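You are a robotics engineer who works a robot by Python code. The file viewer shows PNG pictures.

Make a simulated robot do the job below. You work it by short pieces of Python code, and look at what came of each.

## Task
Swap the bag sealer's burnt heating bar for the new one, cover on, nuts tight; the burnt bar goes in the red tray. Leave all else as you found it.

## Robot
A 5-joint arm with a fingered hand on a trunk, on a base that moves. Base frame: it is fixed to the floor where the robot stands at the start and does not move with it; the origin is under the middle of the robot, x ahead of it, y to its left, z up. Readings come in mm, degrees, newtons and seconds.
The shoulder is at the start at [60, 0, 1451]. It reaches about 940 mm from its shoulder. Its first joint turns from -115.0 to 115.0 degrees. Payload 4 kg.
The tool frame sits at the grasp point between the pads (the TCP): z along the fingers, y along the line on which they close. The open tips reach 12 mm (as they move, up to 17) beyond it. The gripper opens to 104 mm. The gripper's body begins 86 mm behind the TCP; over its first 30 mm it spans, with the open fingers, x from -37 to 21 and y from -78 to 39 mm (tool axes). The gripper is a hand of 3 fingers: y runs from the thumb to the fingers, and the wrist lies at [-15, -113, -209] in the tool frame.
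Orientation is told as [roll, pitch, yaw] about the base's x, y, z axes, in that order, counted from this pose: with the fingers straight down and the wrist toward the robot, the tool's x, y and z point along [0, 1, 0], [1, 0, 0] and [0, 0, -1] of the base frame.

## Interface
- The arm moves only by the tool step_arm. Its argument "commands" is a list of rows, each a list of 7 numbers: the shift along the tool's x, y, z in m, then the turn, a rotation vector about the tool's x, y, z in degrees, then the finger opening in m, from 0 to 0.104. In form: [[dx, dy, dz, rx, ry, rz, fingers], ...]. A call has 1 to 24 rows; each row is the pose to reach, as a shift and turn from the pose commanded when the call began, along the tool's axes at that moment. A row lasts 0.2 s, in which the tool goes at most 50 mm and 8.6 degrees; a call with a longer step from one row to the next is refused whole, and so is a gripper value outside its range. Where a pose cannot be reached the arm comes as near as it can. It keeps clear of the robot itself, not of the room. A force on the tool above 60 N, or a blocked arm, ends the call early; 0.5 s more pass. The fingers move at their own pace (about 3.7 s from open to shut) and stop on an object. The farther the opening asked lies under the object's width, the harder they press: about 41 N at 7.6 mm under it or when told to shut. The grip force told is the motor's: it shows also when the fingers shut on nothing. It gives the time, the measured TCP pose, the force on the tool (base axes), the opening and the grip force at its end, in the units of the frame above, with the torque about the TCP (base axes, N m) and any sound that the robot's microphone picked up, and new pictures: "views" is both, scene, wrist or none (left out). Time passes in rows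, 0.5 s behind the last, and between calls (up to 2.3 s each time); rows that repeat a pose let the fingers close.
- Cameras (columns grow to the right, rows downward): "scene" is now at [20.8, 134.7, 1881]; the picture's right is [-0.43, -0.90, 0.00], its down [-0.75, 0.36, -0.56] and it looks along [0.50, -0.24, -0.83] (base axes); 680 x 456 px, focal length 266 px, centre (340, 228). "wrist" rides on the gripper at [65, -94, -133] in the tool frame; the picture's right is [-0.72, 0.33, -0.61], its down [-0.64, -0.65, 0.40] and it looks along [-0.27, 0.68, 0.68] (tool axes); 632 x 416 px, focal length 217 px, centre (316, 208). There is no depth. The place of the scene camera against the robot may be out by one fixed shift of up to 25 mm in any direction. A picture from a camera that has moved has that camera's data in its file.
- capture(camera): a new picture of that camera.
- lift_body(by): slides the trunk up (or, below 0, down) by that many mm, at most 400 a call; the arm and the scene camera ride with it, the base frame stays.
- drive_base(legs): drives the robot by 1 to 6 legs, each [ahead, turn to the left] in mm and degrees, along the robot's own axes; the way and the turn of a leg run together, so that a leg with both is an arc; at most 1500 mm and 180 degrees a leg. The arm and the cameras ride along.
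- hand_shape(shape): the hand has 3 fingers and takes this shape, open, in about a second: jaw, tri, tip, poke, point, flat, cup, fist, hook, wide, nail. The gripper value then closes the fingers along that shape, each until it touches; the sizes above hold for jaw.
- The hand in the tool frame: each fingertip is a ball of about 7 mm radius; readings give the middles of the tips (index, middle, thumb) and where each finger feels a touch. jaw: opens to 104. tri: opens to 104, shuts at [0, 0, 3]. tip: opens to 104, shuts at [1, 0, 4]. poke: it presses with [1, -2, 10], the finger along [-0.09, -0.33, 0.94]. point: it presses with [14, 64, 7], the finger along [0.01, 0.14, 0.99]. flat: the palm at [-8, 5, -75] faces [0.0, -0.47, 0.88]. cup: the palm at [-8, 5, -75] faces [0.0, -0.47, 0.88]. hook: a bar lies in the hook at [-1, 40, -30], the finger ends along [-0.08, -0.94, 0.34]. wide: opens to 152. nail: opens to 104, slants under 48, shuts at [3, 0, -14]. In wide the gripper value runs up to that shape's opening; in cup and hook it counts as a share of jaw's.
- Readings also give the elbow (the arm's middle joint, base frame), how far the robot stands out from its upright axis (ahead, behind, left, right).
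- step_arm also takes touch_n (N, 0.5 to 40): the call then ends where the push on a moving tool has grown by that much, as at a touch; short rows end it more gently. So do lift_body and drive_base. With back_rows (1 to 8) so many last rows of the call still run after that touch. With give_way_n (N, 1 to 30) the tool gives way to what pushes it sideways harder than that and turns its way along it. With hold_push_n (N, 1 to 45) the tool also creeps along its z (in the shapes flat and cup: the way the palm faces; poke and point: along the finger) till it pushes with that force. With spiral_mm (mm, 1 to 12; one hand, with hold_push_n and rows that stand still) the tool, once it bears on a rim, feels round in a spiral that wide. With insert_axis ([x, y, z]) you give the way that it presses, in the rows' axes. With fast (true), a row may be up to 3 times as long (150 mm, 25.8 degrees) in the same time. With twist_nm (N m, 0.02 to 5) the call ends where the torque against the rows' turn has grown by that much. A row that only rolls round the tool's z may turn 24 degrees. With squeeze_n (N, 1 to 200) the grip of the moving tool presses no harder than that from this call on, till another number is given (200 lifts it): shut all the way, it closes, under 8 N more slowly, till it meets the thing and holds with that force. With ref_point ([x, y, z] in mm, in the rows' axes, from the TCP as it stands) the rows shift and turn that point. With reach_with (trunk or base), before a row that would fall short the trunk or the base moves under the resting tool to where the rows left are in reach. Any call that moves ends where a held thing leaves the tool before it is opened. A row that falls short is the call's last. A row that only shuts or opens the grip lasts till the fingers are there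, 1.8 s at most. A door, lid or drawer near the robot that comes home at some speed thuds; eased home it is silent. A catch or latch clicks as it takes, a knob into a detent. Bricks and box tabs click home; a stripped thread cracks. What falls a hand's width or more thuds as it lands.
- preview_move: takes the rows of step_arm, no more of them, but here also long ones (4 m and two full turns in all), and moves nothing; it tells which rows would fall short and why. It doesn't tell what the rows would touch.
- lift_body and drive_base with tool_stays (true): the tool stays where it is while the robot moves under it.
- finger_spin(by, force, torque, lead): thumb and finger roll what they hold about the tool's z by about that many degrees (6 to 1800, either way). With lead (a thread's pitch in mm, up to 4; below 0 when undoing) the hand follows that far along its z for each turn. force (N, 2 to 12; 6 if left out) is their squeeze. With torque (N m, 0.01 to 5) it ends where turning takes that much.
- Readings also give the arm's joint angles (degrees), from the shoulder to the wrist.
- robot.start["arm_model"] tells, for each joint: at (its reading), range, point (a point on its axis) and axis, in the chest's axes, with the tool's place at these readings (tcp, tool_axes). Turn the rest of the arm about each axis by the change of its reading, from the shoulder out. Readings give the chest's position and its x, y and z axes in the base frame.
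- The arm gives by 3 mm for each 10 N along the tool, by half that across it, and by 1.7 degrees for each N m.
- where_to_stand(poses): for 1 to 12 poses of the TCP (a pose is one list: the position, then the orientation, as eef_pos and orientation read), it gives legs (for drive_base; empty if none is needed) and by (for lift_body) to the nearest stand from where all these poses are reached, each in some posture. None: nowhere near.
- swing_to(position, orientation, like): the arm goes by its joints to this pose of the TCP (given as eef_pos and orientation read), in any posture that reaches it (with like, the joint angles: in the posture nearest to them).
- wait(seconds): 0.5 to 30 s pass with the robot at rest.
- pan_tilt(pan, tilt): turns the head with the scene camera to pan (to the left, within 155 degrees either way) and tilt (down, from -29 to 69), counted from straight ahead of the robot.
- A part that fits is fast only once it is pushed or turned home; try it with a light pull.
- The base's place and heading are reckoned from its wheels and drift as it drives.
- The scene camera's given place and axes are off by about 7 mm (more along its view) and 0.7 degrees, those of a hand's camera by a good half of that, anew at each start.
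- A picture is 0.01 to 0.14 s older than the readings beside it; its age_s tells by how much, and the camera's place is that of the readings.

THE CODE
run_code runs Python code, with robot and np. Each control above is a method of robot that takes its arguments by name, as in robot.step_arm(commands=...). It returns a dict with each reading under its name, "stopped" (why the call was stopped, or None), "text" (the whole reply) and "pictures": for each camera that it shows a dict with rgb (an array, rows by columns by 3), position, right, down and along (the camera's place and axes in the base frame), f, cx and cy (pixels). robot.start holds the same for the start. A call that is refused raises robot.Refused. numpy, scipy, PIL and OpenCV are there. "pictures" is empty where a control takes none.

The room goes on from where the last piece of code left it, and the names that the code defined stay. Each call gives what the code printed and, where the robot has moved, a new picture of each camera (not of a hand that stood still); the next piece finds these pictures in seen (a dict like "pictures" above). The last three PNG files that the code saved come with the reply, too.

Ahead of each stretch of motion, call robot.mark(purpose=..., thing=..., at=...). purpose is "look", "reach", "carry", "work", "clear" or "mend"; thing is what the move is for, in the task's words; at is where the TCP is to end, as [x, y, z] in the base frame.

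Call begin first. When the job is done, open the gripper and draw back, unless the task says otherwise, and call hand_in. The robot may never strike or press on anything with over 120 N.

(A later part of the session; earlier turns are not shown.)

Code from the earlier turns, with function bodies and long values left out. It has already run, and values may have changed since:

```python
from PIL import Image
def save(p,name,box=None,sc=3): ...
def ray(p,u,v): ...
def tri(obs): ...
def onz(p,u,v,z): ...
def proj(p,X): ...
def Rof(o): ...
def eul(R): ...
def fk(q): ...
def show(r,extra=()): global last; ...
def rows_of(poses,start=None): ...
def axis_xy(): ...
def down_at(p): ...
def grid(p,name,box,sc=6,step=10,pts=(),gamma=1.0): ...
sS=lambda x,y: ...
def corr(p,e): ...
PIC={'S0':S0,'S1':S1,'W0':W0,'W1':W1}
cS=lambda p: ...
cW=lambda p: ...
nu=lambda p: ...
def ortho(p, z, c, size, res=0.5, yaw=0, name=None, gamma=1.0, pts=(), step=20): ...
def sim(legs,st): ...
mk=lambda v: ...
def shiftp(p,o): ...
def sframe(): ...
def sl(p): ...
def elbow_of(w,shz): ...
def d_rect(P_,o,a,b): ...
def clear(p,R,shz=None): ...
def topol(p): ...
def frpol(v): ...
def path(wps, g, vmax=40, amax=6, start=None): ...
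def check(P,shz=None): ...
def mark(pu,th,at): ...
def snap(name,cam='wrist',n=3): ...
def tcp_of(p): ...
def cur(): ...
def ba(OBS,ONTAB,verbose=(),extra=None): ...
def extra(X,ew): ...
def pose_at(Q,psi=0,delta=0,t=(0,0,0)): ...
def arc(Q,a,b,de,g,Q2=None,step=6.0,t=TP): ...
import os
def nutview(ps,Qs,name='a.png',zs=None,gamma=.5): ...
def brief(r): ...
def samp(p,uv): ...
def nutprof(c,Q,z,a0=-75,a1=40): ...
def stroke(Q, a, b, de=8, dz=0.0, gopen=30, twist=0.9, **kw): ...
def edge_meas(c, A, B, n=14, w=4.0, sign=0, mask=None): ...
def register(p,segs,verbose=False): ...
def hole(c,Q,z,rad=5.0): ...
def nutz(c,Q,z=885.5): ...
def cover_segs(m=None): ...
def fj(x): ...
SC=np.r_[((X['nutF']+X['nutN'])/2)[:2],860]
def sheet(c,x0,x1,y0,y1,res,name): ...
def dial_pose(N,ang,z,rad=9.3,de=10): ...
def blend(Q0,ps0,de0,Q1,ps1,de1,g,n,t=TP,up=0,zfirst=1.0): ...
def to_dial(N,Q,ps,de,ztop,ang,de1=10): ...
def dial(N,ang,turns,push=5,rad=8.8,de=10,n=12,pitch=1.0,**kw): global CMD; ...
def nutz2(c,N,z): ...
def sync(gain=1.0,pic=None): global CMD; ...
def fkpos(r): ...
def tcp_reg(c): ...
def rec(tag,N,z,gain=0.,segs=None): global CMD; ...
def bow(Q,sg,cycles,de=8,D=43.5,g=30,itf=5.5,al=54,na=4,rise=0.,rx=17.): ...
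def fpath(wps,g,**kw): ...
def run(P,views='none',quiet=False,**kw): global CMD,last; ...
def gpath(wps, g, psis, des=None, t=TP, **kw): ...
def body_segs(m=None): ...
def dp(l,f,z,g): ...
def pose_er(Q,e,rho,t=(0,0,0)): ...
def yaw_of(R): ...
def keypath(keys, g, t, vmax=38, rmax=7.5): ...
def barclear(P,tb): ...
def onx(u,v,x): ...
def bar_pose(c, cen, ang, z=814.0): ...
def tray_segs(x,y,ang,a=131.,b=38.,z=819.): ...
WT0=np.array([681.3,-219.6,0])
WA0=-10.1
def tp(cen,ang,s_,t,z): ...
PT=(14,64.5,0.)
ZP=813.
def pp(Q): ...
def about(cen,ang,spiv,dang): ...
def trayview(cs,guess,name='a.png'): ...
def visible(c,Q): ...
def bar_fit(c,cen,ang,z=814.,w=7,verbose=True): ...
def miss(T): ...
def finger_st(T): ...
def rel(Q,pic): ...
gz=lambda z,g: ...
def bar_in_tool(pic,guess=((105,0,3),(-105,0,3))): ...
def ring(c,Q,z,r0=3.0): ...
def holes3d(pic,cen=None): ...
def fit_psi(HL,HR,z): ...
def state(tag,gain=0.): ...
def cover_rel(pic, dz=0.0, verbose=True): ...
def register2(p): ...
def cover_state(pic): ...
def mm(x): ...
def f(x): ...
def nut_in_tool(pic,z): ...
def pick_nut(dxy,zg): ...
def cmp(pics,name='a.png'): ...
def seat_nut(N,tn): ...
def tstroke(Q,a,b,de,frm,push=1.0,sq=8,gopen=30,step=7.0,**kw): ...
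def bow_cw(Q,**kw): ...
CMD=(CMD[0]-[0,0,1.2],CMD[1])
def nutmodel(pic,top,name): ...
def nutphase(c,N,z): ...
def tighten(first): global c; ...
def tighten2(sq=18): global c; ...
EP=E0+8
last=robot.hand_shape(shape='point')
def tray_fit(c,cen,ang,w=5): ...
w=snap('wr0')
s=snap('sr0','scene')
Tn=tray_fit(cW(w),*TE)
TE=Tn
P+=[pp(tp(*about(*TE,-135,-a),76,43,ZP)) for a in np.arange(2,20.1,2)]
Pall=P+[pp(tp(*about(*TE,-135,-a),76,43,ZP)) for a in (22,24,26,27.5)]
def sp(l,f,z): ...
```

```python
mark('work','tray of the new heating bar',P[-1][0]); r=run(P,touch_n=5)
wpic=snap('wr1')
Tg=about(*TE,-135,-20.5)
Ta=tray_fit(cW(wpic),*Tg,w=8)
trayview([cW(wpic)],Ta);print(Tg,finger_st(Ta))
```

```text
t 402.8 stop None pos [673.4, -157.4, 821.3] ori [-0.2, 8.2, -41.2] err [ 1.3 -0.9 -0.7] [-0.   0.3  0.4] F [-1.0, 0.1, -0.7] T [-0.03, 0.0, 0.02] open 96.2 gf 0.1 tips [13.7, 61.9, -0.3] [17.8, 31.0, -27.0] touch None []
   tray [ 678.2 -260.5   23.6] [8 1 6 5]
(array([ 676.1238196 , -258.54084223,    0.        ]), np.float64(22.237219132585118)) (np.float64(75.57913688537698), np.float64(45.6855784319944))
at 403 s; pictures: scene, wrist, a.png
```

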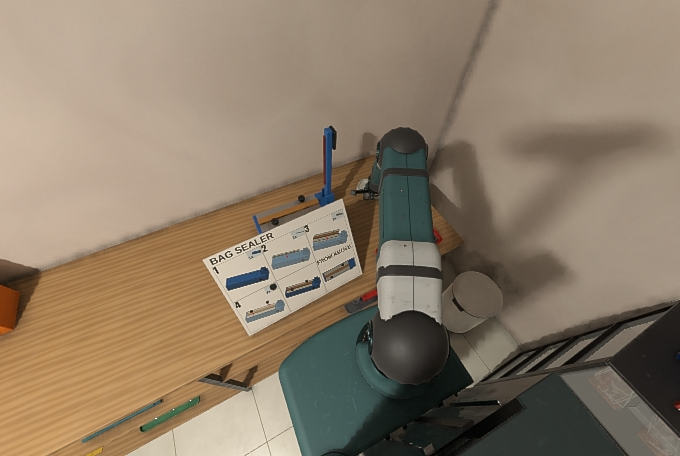

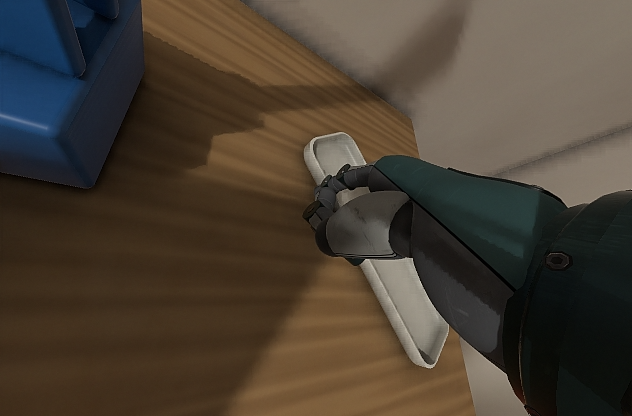

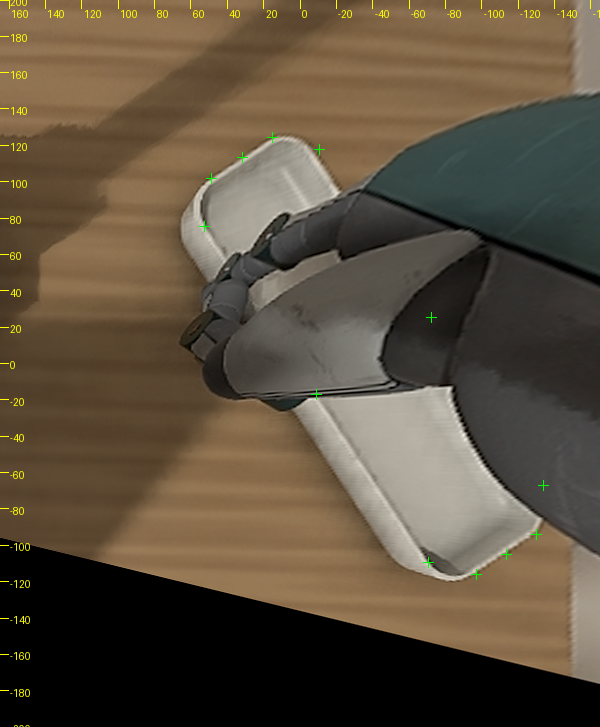

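```python
for pv2 in (125,135,150):
  for a1 in (6,7,8,9,10,11):
    Tb=about(*Ta,-153,-a1);Tc=about(*Tb,pv2,WA0-Tb[1]);print(pv2,a1,Tb[0].round(0),round(Tb[1],1),(Tc[0]-WT0).round(1))
Tb=about(*Ta,-153,-8.5)
P1=[pp(tp(*about(*Ta,-153,-a),75.6,45.7,ZP)) for a in np.linspace(0,8.5,5)[1:]]
Q0=tp(*Tb,75.6,45.7,ZP)
keys=[(Q0,EP,0),(tp(*Tb,73,52,826),EP,0),(tp(*Tb,55,46,850),EP,0),(tp(*Tb,-10,-5,858),EP,0),(tp(*Tb,-85,-50,851),EP,0),(tp(*Tb,-100,-56,838),EP,0)]
P2=keypath(keys,0,PT)
check(P1+P2)
P3=[pp(tp(*Tb,-100,-55,824)),pp(tp(*Tb,-100,-52,ZP+1)),pp(tp(*Tb,-100,-46,ZP))]+[pp(tp(*about(*Tb,135,-a),-100,-42,ZP)) for a in (5,10,15,20,25)]
print(robot.preview_move(commands=rows_of(P1+P2+P3,CMD))['text'])
print([ (p+R@np.array(PT)).round(0) for p,R,g in P2])
```

```text
125 6 [ 684. -276.    0.] 17.6 [-1.4  3.8  0. ]
125 7 [ 685. -278.    0.] 16.6 [ 0.  -0.9  0. ]
125 8 [ 685. -281.    0.] 15.6 [ 1.4 -5.5  0. ]
125 9 [ 686. -283.    0.] 14.6 [  2.6 -10.2   0. ]
125 10 [ 687. -286.    0.] 13.6 [  3.8 -14.9   0. ]
125 11 [ 687. -288.    0.] 12.6 [  4.9 -19.6   0. ]
135 6 [ 684. -276.    0.] 17.6 [-1.7  8.5  0. ]
135 7 [ 685. -278.    0.] 16.6 [-0.2  3.7  0. ]
135 8 [ 685. -281.    0.] 15.6 [ 1.2 -1.1  0. ]
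135 9 [ 686. -283.    0.] 14.6 [ 2.5 -5.9  0. ]
135 10 [ 687. -286.    0.] 13.6 [  3.7 -10.8   0. ]
135 11 [ 687. -288.    0.] 12.6 [  4.8 -15.7   0. ]
150 6 [ 684. -276.    0.] 17.6 [-2.2 15.7  0. ]
150 7 [ 685. -278.    0.] 16.6 [-0.6 10.7  0. ]
150 8 [ 685. -281.    0.] 15.6 [0.8 5.6 0. ]
150 9 [ 686. -283.    0.] 14.6 [2.2 0.5 0. ]
150 10 [ 687. -286.    0.] 13.6 [ 3.5 -4.7  0. ]
150 11 [ 687. -288.    0.] 12.6 [ 4.7 -9.8  0. ]
12 rows; min clearance sheet/lever/wall [ 99.  69. 192.]
every row is in reach
fingertips at the last pose, as now bent (base frame): [[578.0, -247.0, 813.0], [524.0, -212.0, 880.0], [566.0, -223.0, 844.0]]
[array([ 743., -213.,  825.]), array([ 729., -221.,  849.]), array([ 707., -250.,  856.]), array([ 685., -280.,  858.]), array([ 661., -309.,  857.]), array([ 635., -336.,  855.]), array([ 612., -356.,  848.]), array([ 604., -362.,  838.])]
at 403 s; pictures: scene, wrist
```

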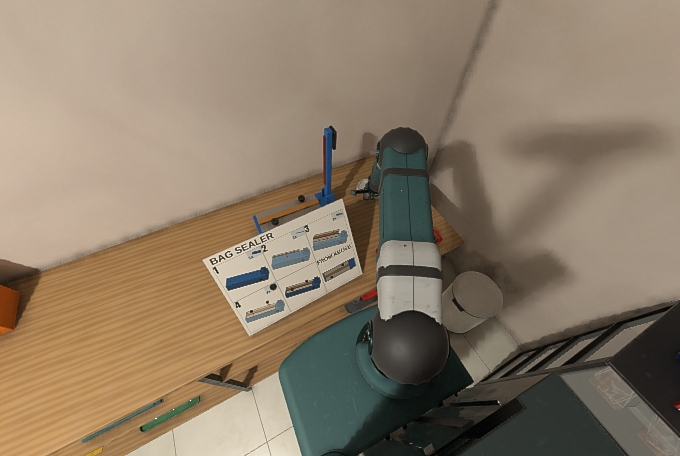

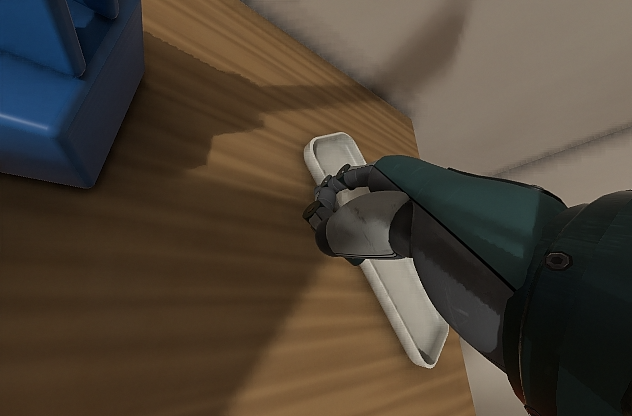

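```python
cs=cS(PIC['sr0'])
for uv in ((496,3),(455,115)):
    dray=np.array(cs['along'])+np.array(cs['right'])*(uv[0]-cs['cx'])/cs['f']+np.array(cs['down'])*(uv[1]-cs['cy'])/cs['f']
    print(cs['position'],dray,np.degrees(np.arctan2(dray[1],dray[0])))
cw=cW(wpic)
for uv in ((500,168),(625,110)):
    dray=np.array(cw['along'])+np.array(cw['right'])*(uv[0]-cw['cx'])/cw['f']+np.array(cw['down'])*(uv[1]-cw['cy'])/cw['f']
    print(cw['position'],dray,np.degrees(np.arctan2(dray[1],dray[0])))
```

```text
[ 189.95606671  379.22301619 1688.23367908] [ 0.634849   -1.24030229 -0.34473696] -62.894353173238294
[ 189.95606671  379.22301619 1688.23367908] [ 0.45376242 -0.90638671 -0.58327899] -63.40617767999268
[660.45078327 -58.77989221 967.58853608] [ 0.30615501 -1.26614663 -0.233908  ] -76.40675868004007
[660.45078327 -58.77989221 967.58853608] [ 0.46895304 -1.7256836   0.17209439] -74.79705709286219
at 403 s; pictures: none, as the robot has not moved
```

```python
mark('work','tray of the new heating bar',P1[-1][0]); r=run(P1,touch_n=5)
if not r['stopped']:
    wpic=snap('wr2');Tb2=tray_fit(cW(wpic),*Tb,w=5)
    mark('reach','tray of the new heating bar',P2[-1][0]); r=run(P2)
    wpic3=snap('wr3');Tb3=tray_fit(cW(wpic3),*Tb2,w=5)
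    trayview([cW(wpic),cW(wpic3)],Tb2);print(Tb,finger_st(Tb2),finger_st(Tb3))
```

```text
t 404.6 stop None pos [692.5, -188.3, 821.5] ori [-0.1, 7.8, -42.0] err [ 2.3 -2.9 -0.5] [-0.2 -0.1  0.4] F [-0.4, 0.5, -0.8] T [0.03, 0.01, 0.01] open 96.2 gf 0.0 tips [13.7, 61.9, -0.3] [17.8, 31.0, -27.0] touch None []
   tray [ 685.8 -281.3   15. ] [8 0 6 6]
t 406.5 stop None pos [560.9, -317.6, 846.8] ori [-0.2, 8.2, -58.0] err [ 2.6 -2.6 -0.2] [0.1 0.3 0.4] F [-0.7, -1.2, 0.6] T [0.0, 0.0, 0.01] open 96.2 gf 0.1 tips [13.7, 61.9, -0.3] [17.8, 31.0, -27.0] touch None []
   tray [ 687.6 -281.5   14.8] [20 10]
(array([ 685.67848114, -281.93144374,    0.        ]), np.float64(15.090849442196774)) (np.float64(-100.14955146673594), np.float64(-56.83914286291382)) (np.float64(-101.7307468893584), np.float64(-56.30356885461049))
at 407 s; pictures: scene, wrist, a.png
```

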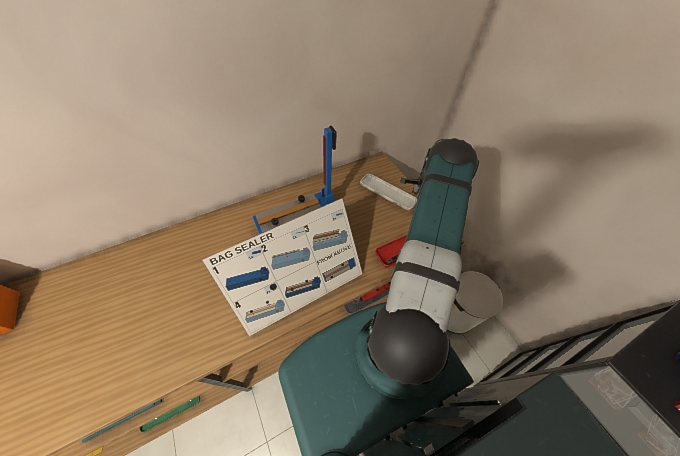

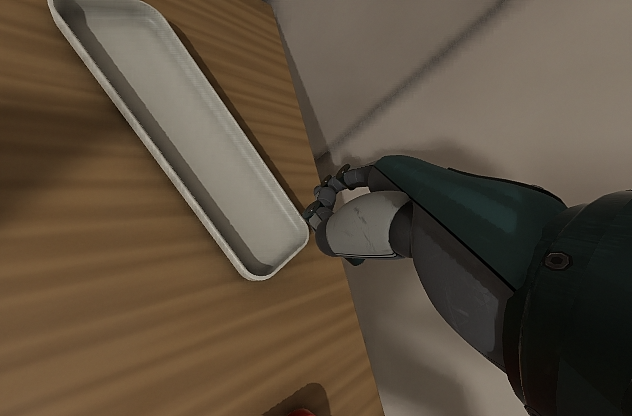

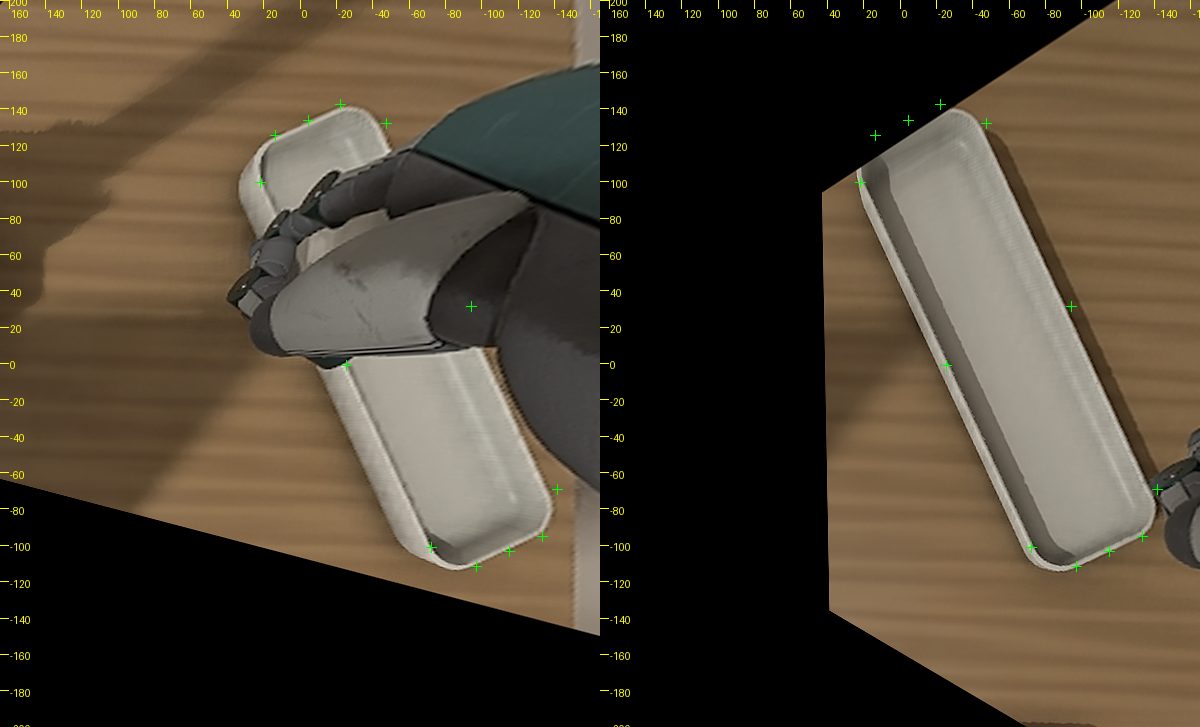

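```python
Tb=Tb2
P3=[pp(tp(*Tb,-98,-56,824)),pp(tp(*Tb,-96,-53,ZP+1)),pp(tp(*Tb,-95,-47,ZP))]+[pp(tp(*about(*Tb,138,-a),-95,-43,ZP)) for a in np.linspace(0,24.6,13)[1:]]
check(P3)
mark('work','tray of the new heating bar',P3[-1][0]); r=run(P3,touch_n=5)
wpic=snap('wr4');Tg=about(*Tb,138,-25);Tc=tray_fit(cW(wpic),*Tg,w=7)
spic=snap('sr4','scene');tray_fit(cS(spic),*Tc)
trayview([cW(wpic),cS(spic)],(np.array(WT0),WA0));print(Tg,finger_st(Tc))
```

```text
15 rows; min clearance sheet/lever/wall [125. 202. 308.]
t 412.4 stop None pos [536.9, -207.3, 821.4] ori [0.0, 7.8, -54.4] err [ 3.1 -2.2 -0.6] [-0.2 -0.1  0.2] F [-0.1, -0.3, -0.7] T [-0.03, -0.04, -0.05] open 96.2 gf 0.1 tips [13.7, 61.9, -0.3] [17.8, 31.0, -27.0] touch None []
   tray [ 682.4 -220.    -9.6] [ 6 19  0  1]
   tray [ 682.4 -220.    -9.6] []
(array([ 683.20925854, -221.57834113,    0.        ]), np.float64(-10.033567630740915)) (np.float64(-93.99850554114953), np.float64(-45.284133465216975))
at 412 s; pictures: scene, wrist, a.png
```

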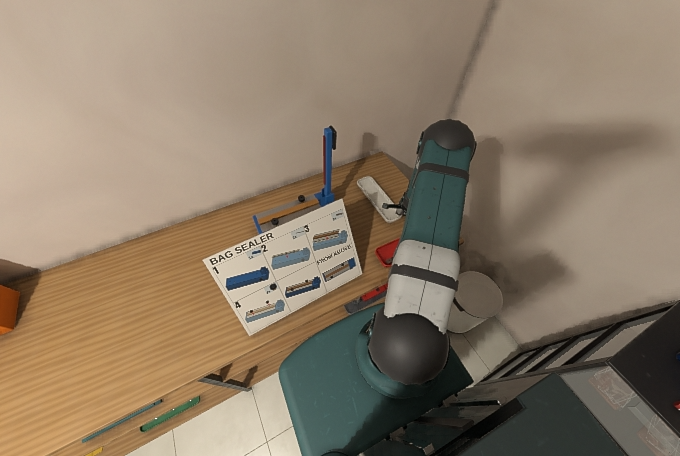

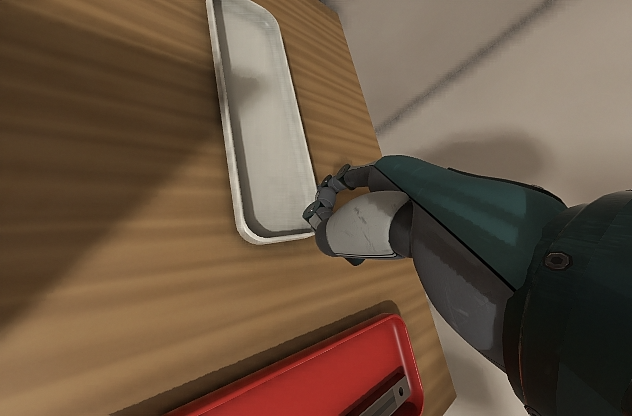

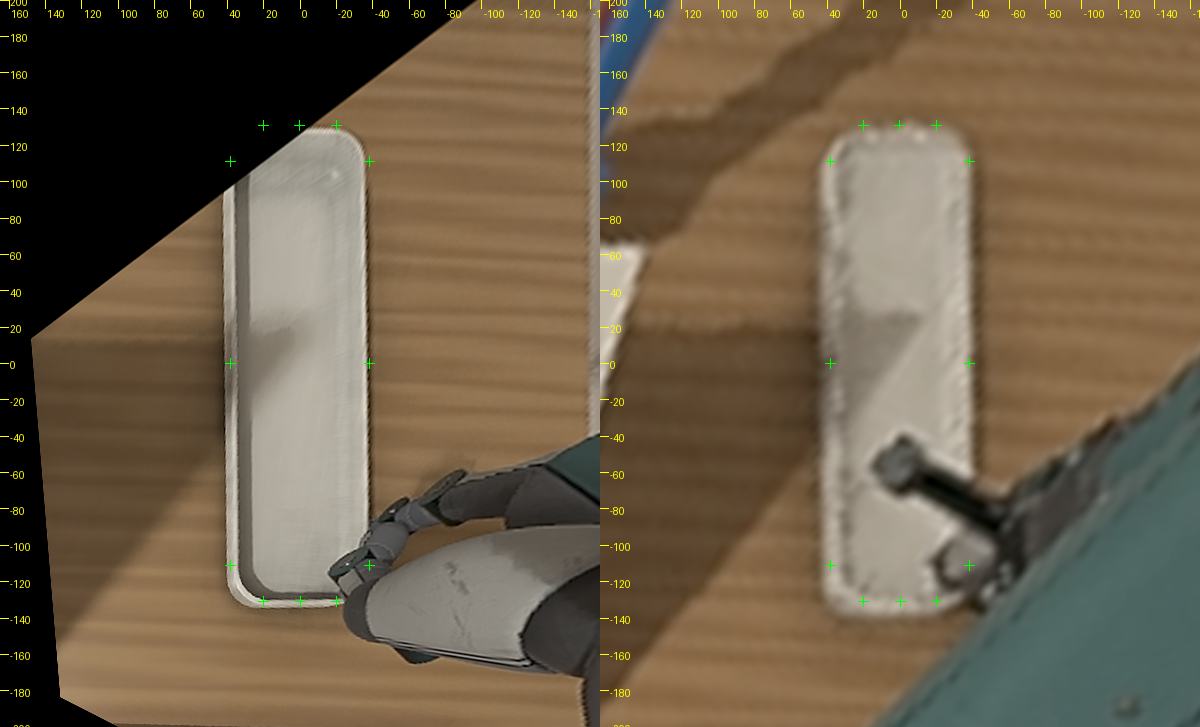

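```python
Q0=CMD[0]+CMD[1]@np.array(PT);pol=topol(Q0);print(pol,np.degrees(pol[0]),last['joint angles'])
keys=[(Q0,EP,0),(tp(*Tc,-94,-52,828),EP,0),(tp(*Tc,-96,-54,870),EP,0),(frpol([pol[0],600,970]),EP-5,0),(frpol([pol[0],560,1050]),EP-12,0)]
P4=keypath(keys,0,PT);check(P4)
print([ (p+R@np.array(PT)).round(0) for p,R,g in P4])
print(robot.preview_move(commands=rows_of(P4,CMD))['text'])
```

```text
[ -0.90679449 629.01713367 813.        ] -51.95549709853191 [41.8, 67.0, 0.0, 92.9, 0.0, -9.1, 0.0]
8 rows; min clearance sheet/lever/wall [127. 204. 351.]
[array([ 581., -255.,  827.]), array([ 579., -257.,  858.]), array([ 578., -254.,  896.]), array([ 573., -241.,  932.]), array([ 565., -227.,  969.]), array([ 555., -214., 1005.]), array([ 545., -201., 1036.]), array([ 540., -195., 1050.])]
every row is in reach
fingertips at the last pose, as now bent (base frame): [[540.0, -194.0, 1049.0], [479.0, -149.0, 1102.0], [525.0, -165.0, 1074.0]]
at 412 s; pictures: scene, wrist
```

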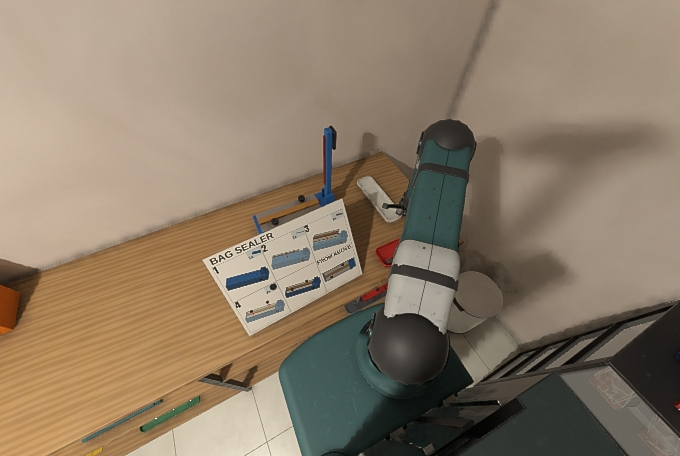

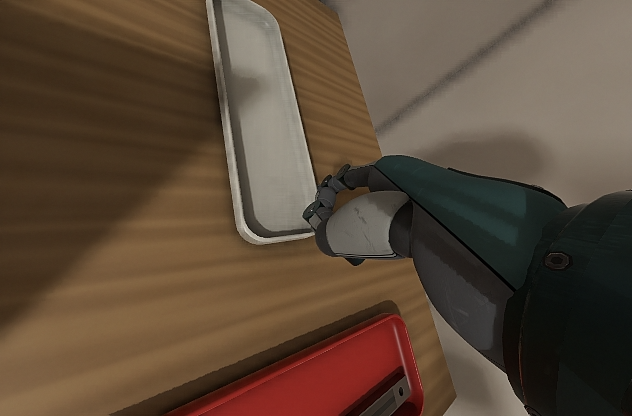

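```python
mark('clear','tray of the new heating bar',P4[-1][0]); r=run(P4)
last=robot.hand_shape(shape='jaw');brief(last)
wpic=snap('wr5');spic=snap('sr5','scene',n=6)
Image.fromarray(spic['rgb']).crop((190,100,490,340)).resize((1200,960),Image.LANCZOS).save('b.png')
Image.fromarray(wpic['rgb']).resize((1264,832),Image.LANCZOS).save('c.png')
trayview([cW(wpic),cS(spic)],(np.array(WT0),WA0))
print(list(PIC.keys()))
```

```text
t 414.4 stop None pos [493.3, -152.4, 1045.2] ori [-0.1, -3.9, -54.6] err [ 2.1 -2.3 -0.3] [0.  0.1 0.3] F [0.0, -0.3, -0.2] T [0.0, 0.02, -0.04] open 96.2 gf 0.0 tips [13.7, 61.9, -0.3] [17.8, 31.0, -27.0] touch None []
t 415.3 stop None pos [493.5, -152.6, 1044.7] ori [-0.1, -3.9, -54.7] err [ 2.3 -2.5 -0.8] [0.  0.1 0.2] F [-0.2, 0.5, 0.5] T [0.03, -0.03, 0.0] open 98.7 gf 0.0 tips [6.4, 58.9, 3.7] [2.2, -51.6, 3.8] touch None []
['S0', 'S1', 'W0', 'W1', 'S2', 'W2', 'W3', 'S3', 'W4', 'S4', 'W5', 'W6', 'W7', 'W8', 'W9', 'W10', 'W11', 'W12', 'W13', 'W14', 'W15', 'W16', 'W17', 'W18', 'W19', 'W20', 'W21', 'W22', 'W23', 'W24', 'W25', 'W26', 'Wpf', 'S5', 'Wpf2', 'W29', 'W30', 'W31', 'W32', 'W33', 'W34', 'W35', 'W36', 'W37', 'W38', 'W39', 'W40', 'W41', 'Wpn', 'Wpn2', 'W44', 'W45', 'W46', 'W47', 'WliftC', 'WparkC', 'WparkC2', 'WB1', 'W52', 'W53', 'W54', 'W55', 'W56', 'W57', 'W58', 'W59', 'WR1', 'SR1', 'WR2', 'WR3', 'WT1', 'WT2', 'ST2', 'WT3', 'WT4', 'ST4', 'WT5', 'ST5', 'WT6', 'WN1', 'WN2', 'WN3', 'WN4', 'WN5', 'WN6', 'WN7', 'W76', 'W77', 'W78', 'W79', 'W80', 'W81', 'WC1', 'WC2', 'WC3', 'WC4', 'WC5', 'WC6', 'W88', 'Wq1', 'Wq', 'W91', 'W92', 'W93', 'W94', 'W95', 'W96', 'W97', 'W98', 'W99', 'W100', 'W101', 'W102', 'W103', 'W104', 'W105', 'W106', 'W107', 'W108', 'W109', 'W110', 'W111', 'W112', 'W113', 'W114', 'W115', 'W116', 'W117', 'W118', 'W119', 'W120',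 'W121', 'W122', 'W123', 'WE1', 'SE1', 'wr0', 'sr0', 'wr1', 'wr2', 'wr3', 'wr4', 'sr4', 'wr5', 'sr5']
at 415 s; pictures: scene, wrist, b.png, c.png, a.png
```

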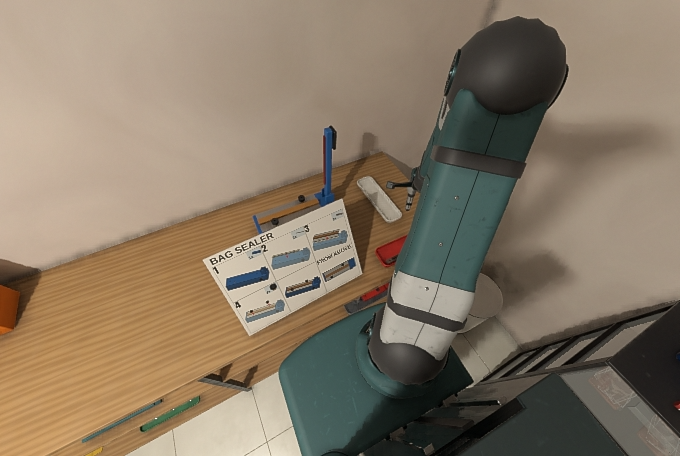

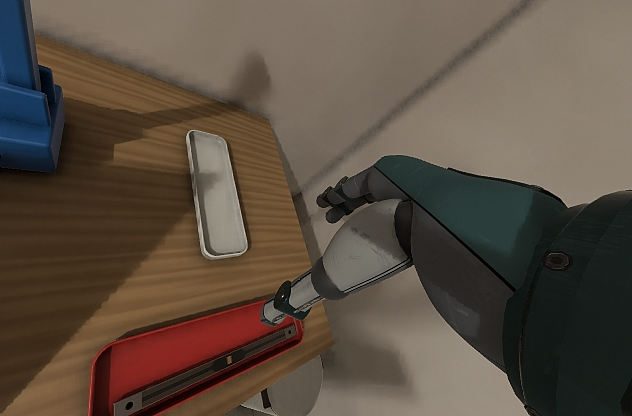

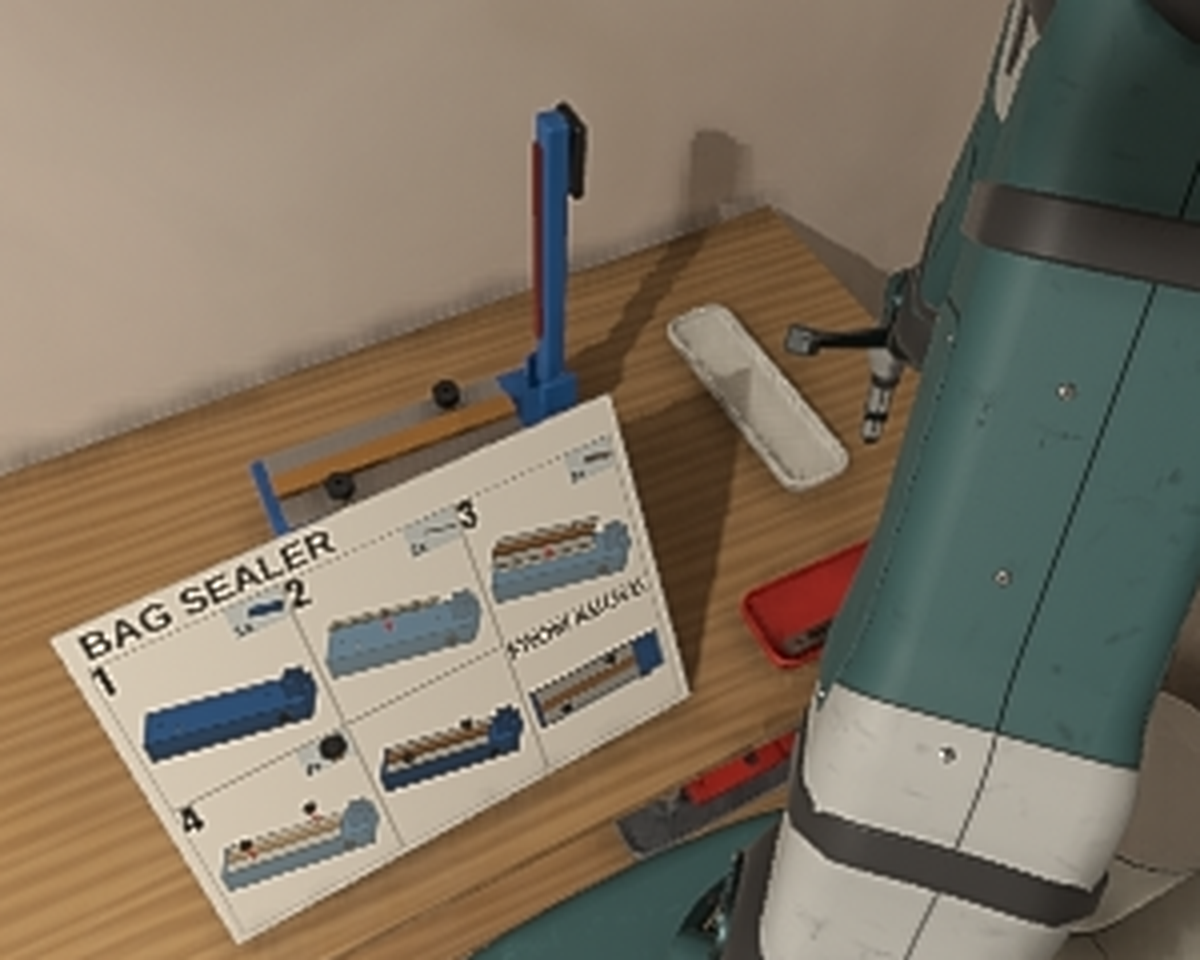

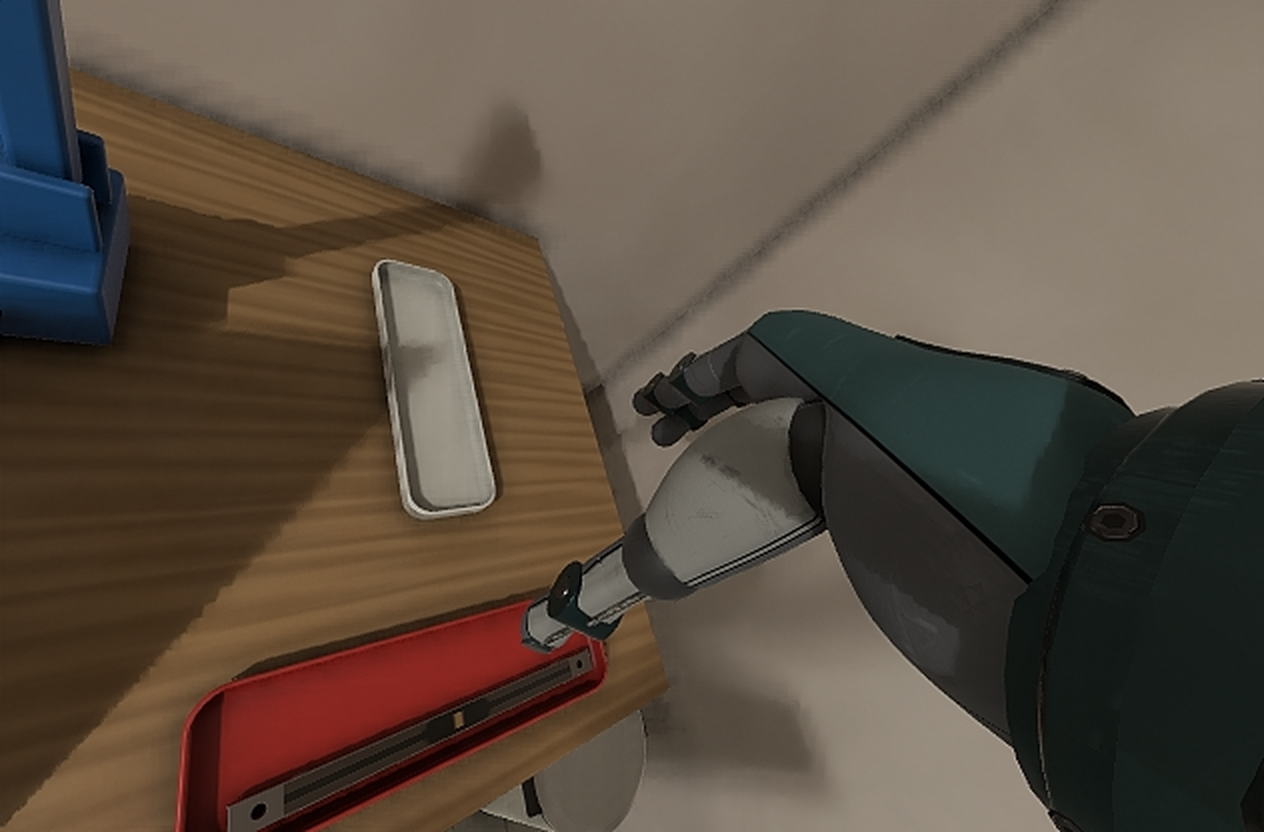

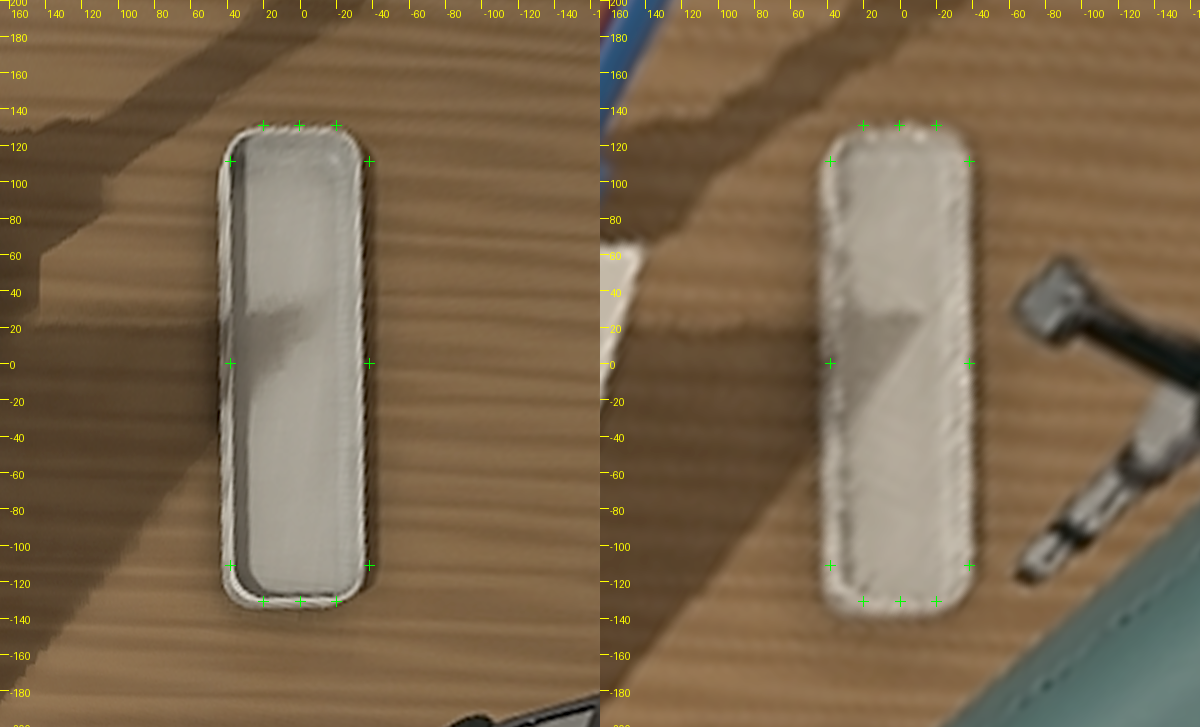

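```python
ims=[]
for k in ('S1','S3','sr5'):
    try:
        ortho(cS(PIC[k]),815,(640,60),(1000,700),1.5,WA0,'/tmp/t.png',gamma=.8,step=100);ims.append(np.array(Image.open('/tmp/t.png')));print(k,np.round(PIC[k]['position']))
    except Exception as e: print(k,e)
os.remove('/tmp/t.png');Image.fromarray(np.vstack(ims)).save('a.png')
```

```text
S1 [  21.  134. 1881.]
S3 [ 185.  386. 1881.]
sr5 [ 185.  386. 1696.]
at 415 s; pictures: a.png
```

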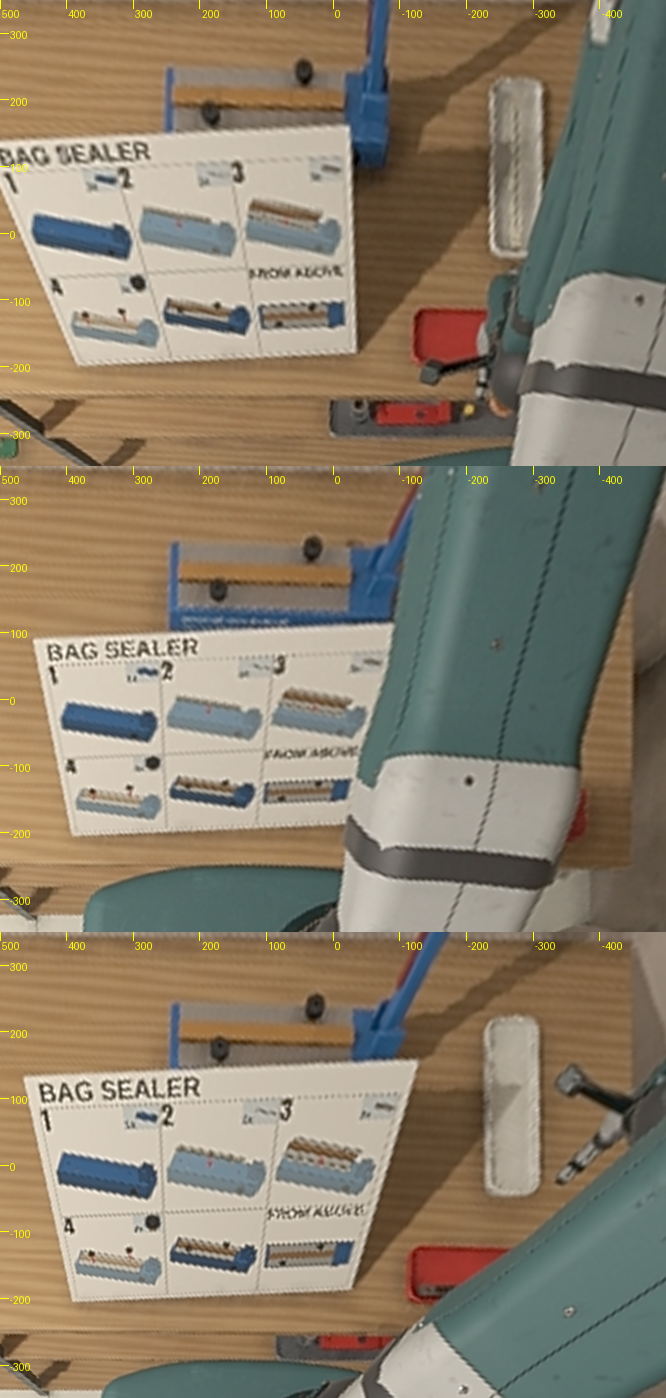

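Request:
hand_in()

```text
Handed in.
```

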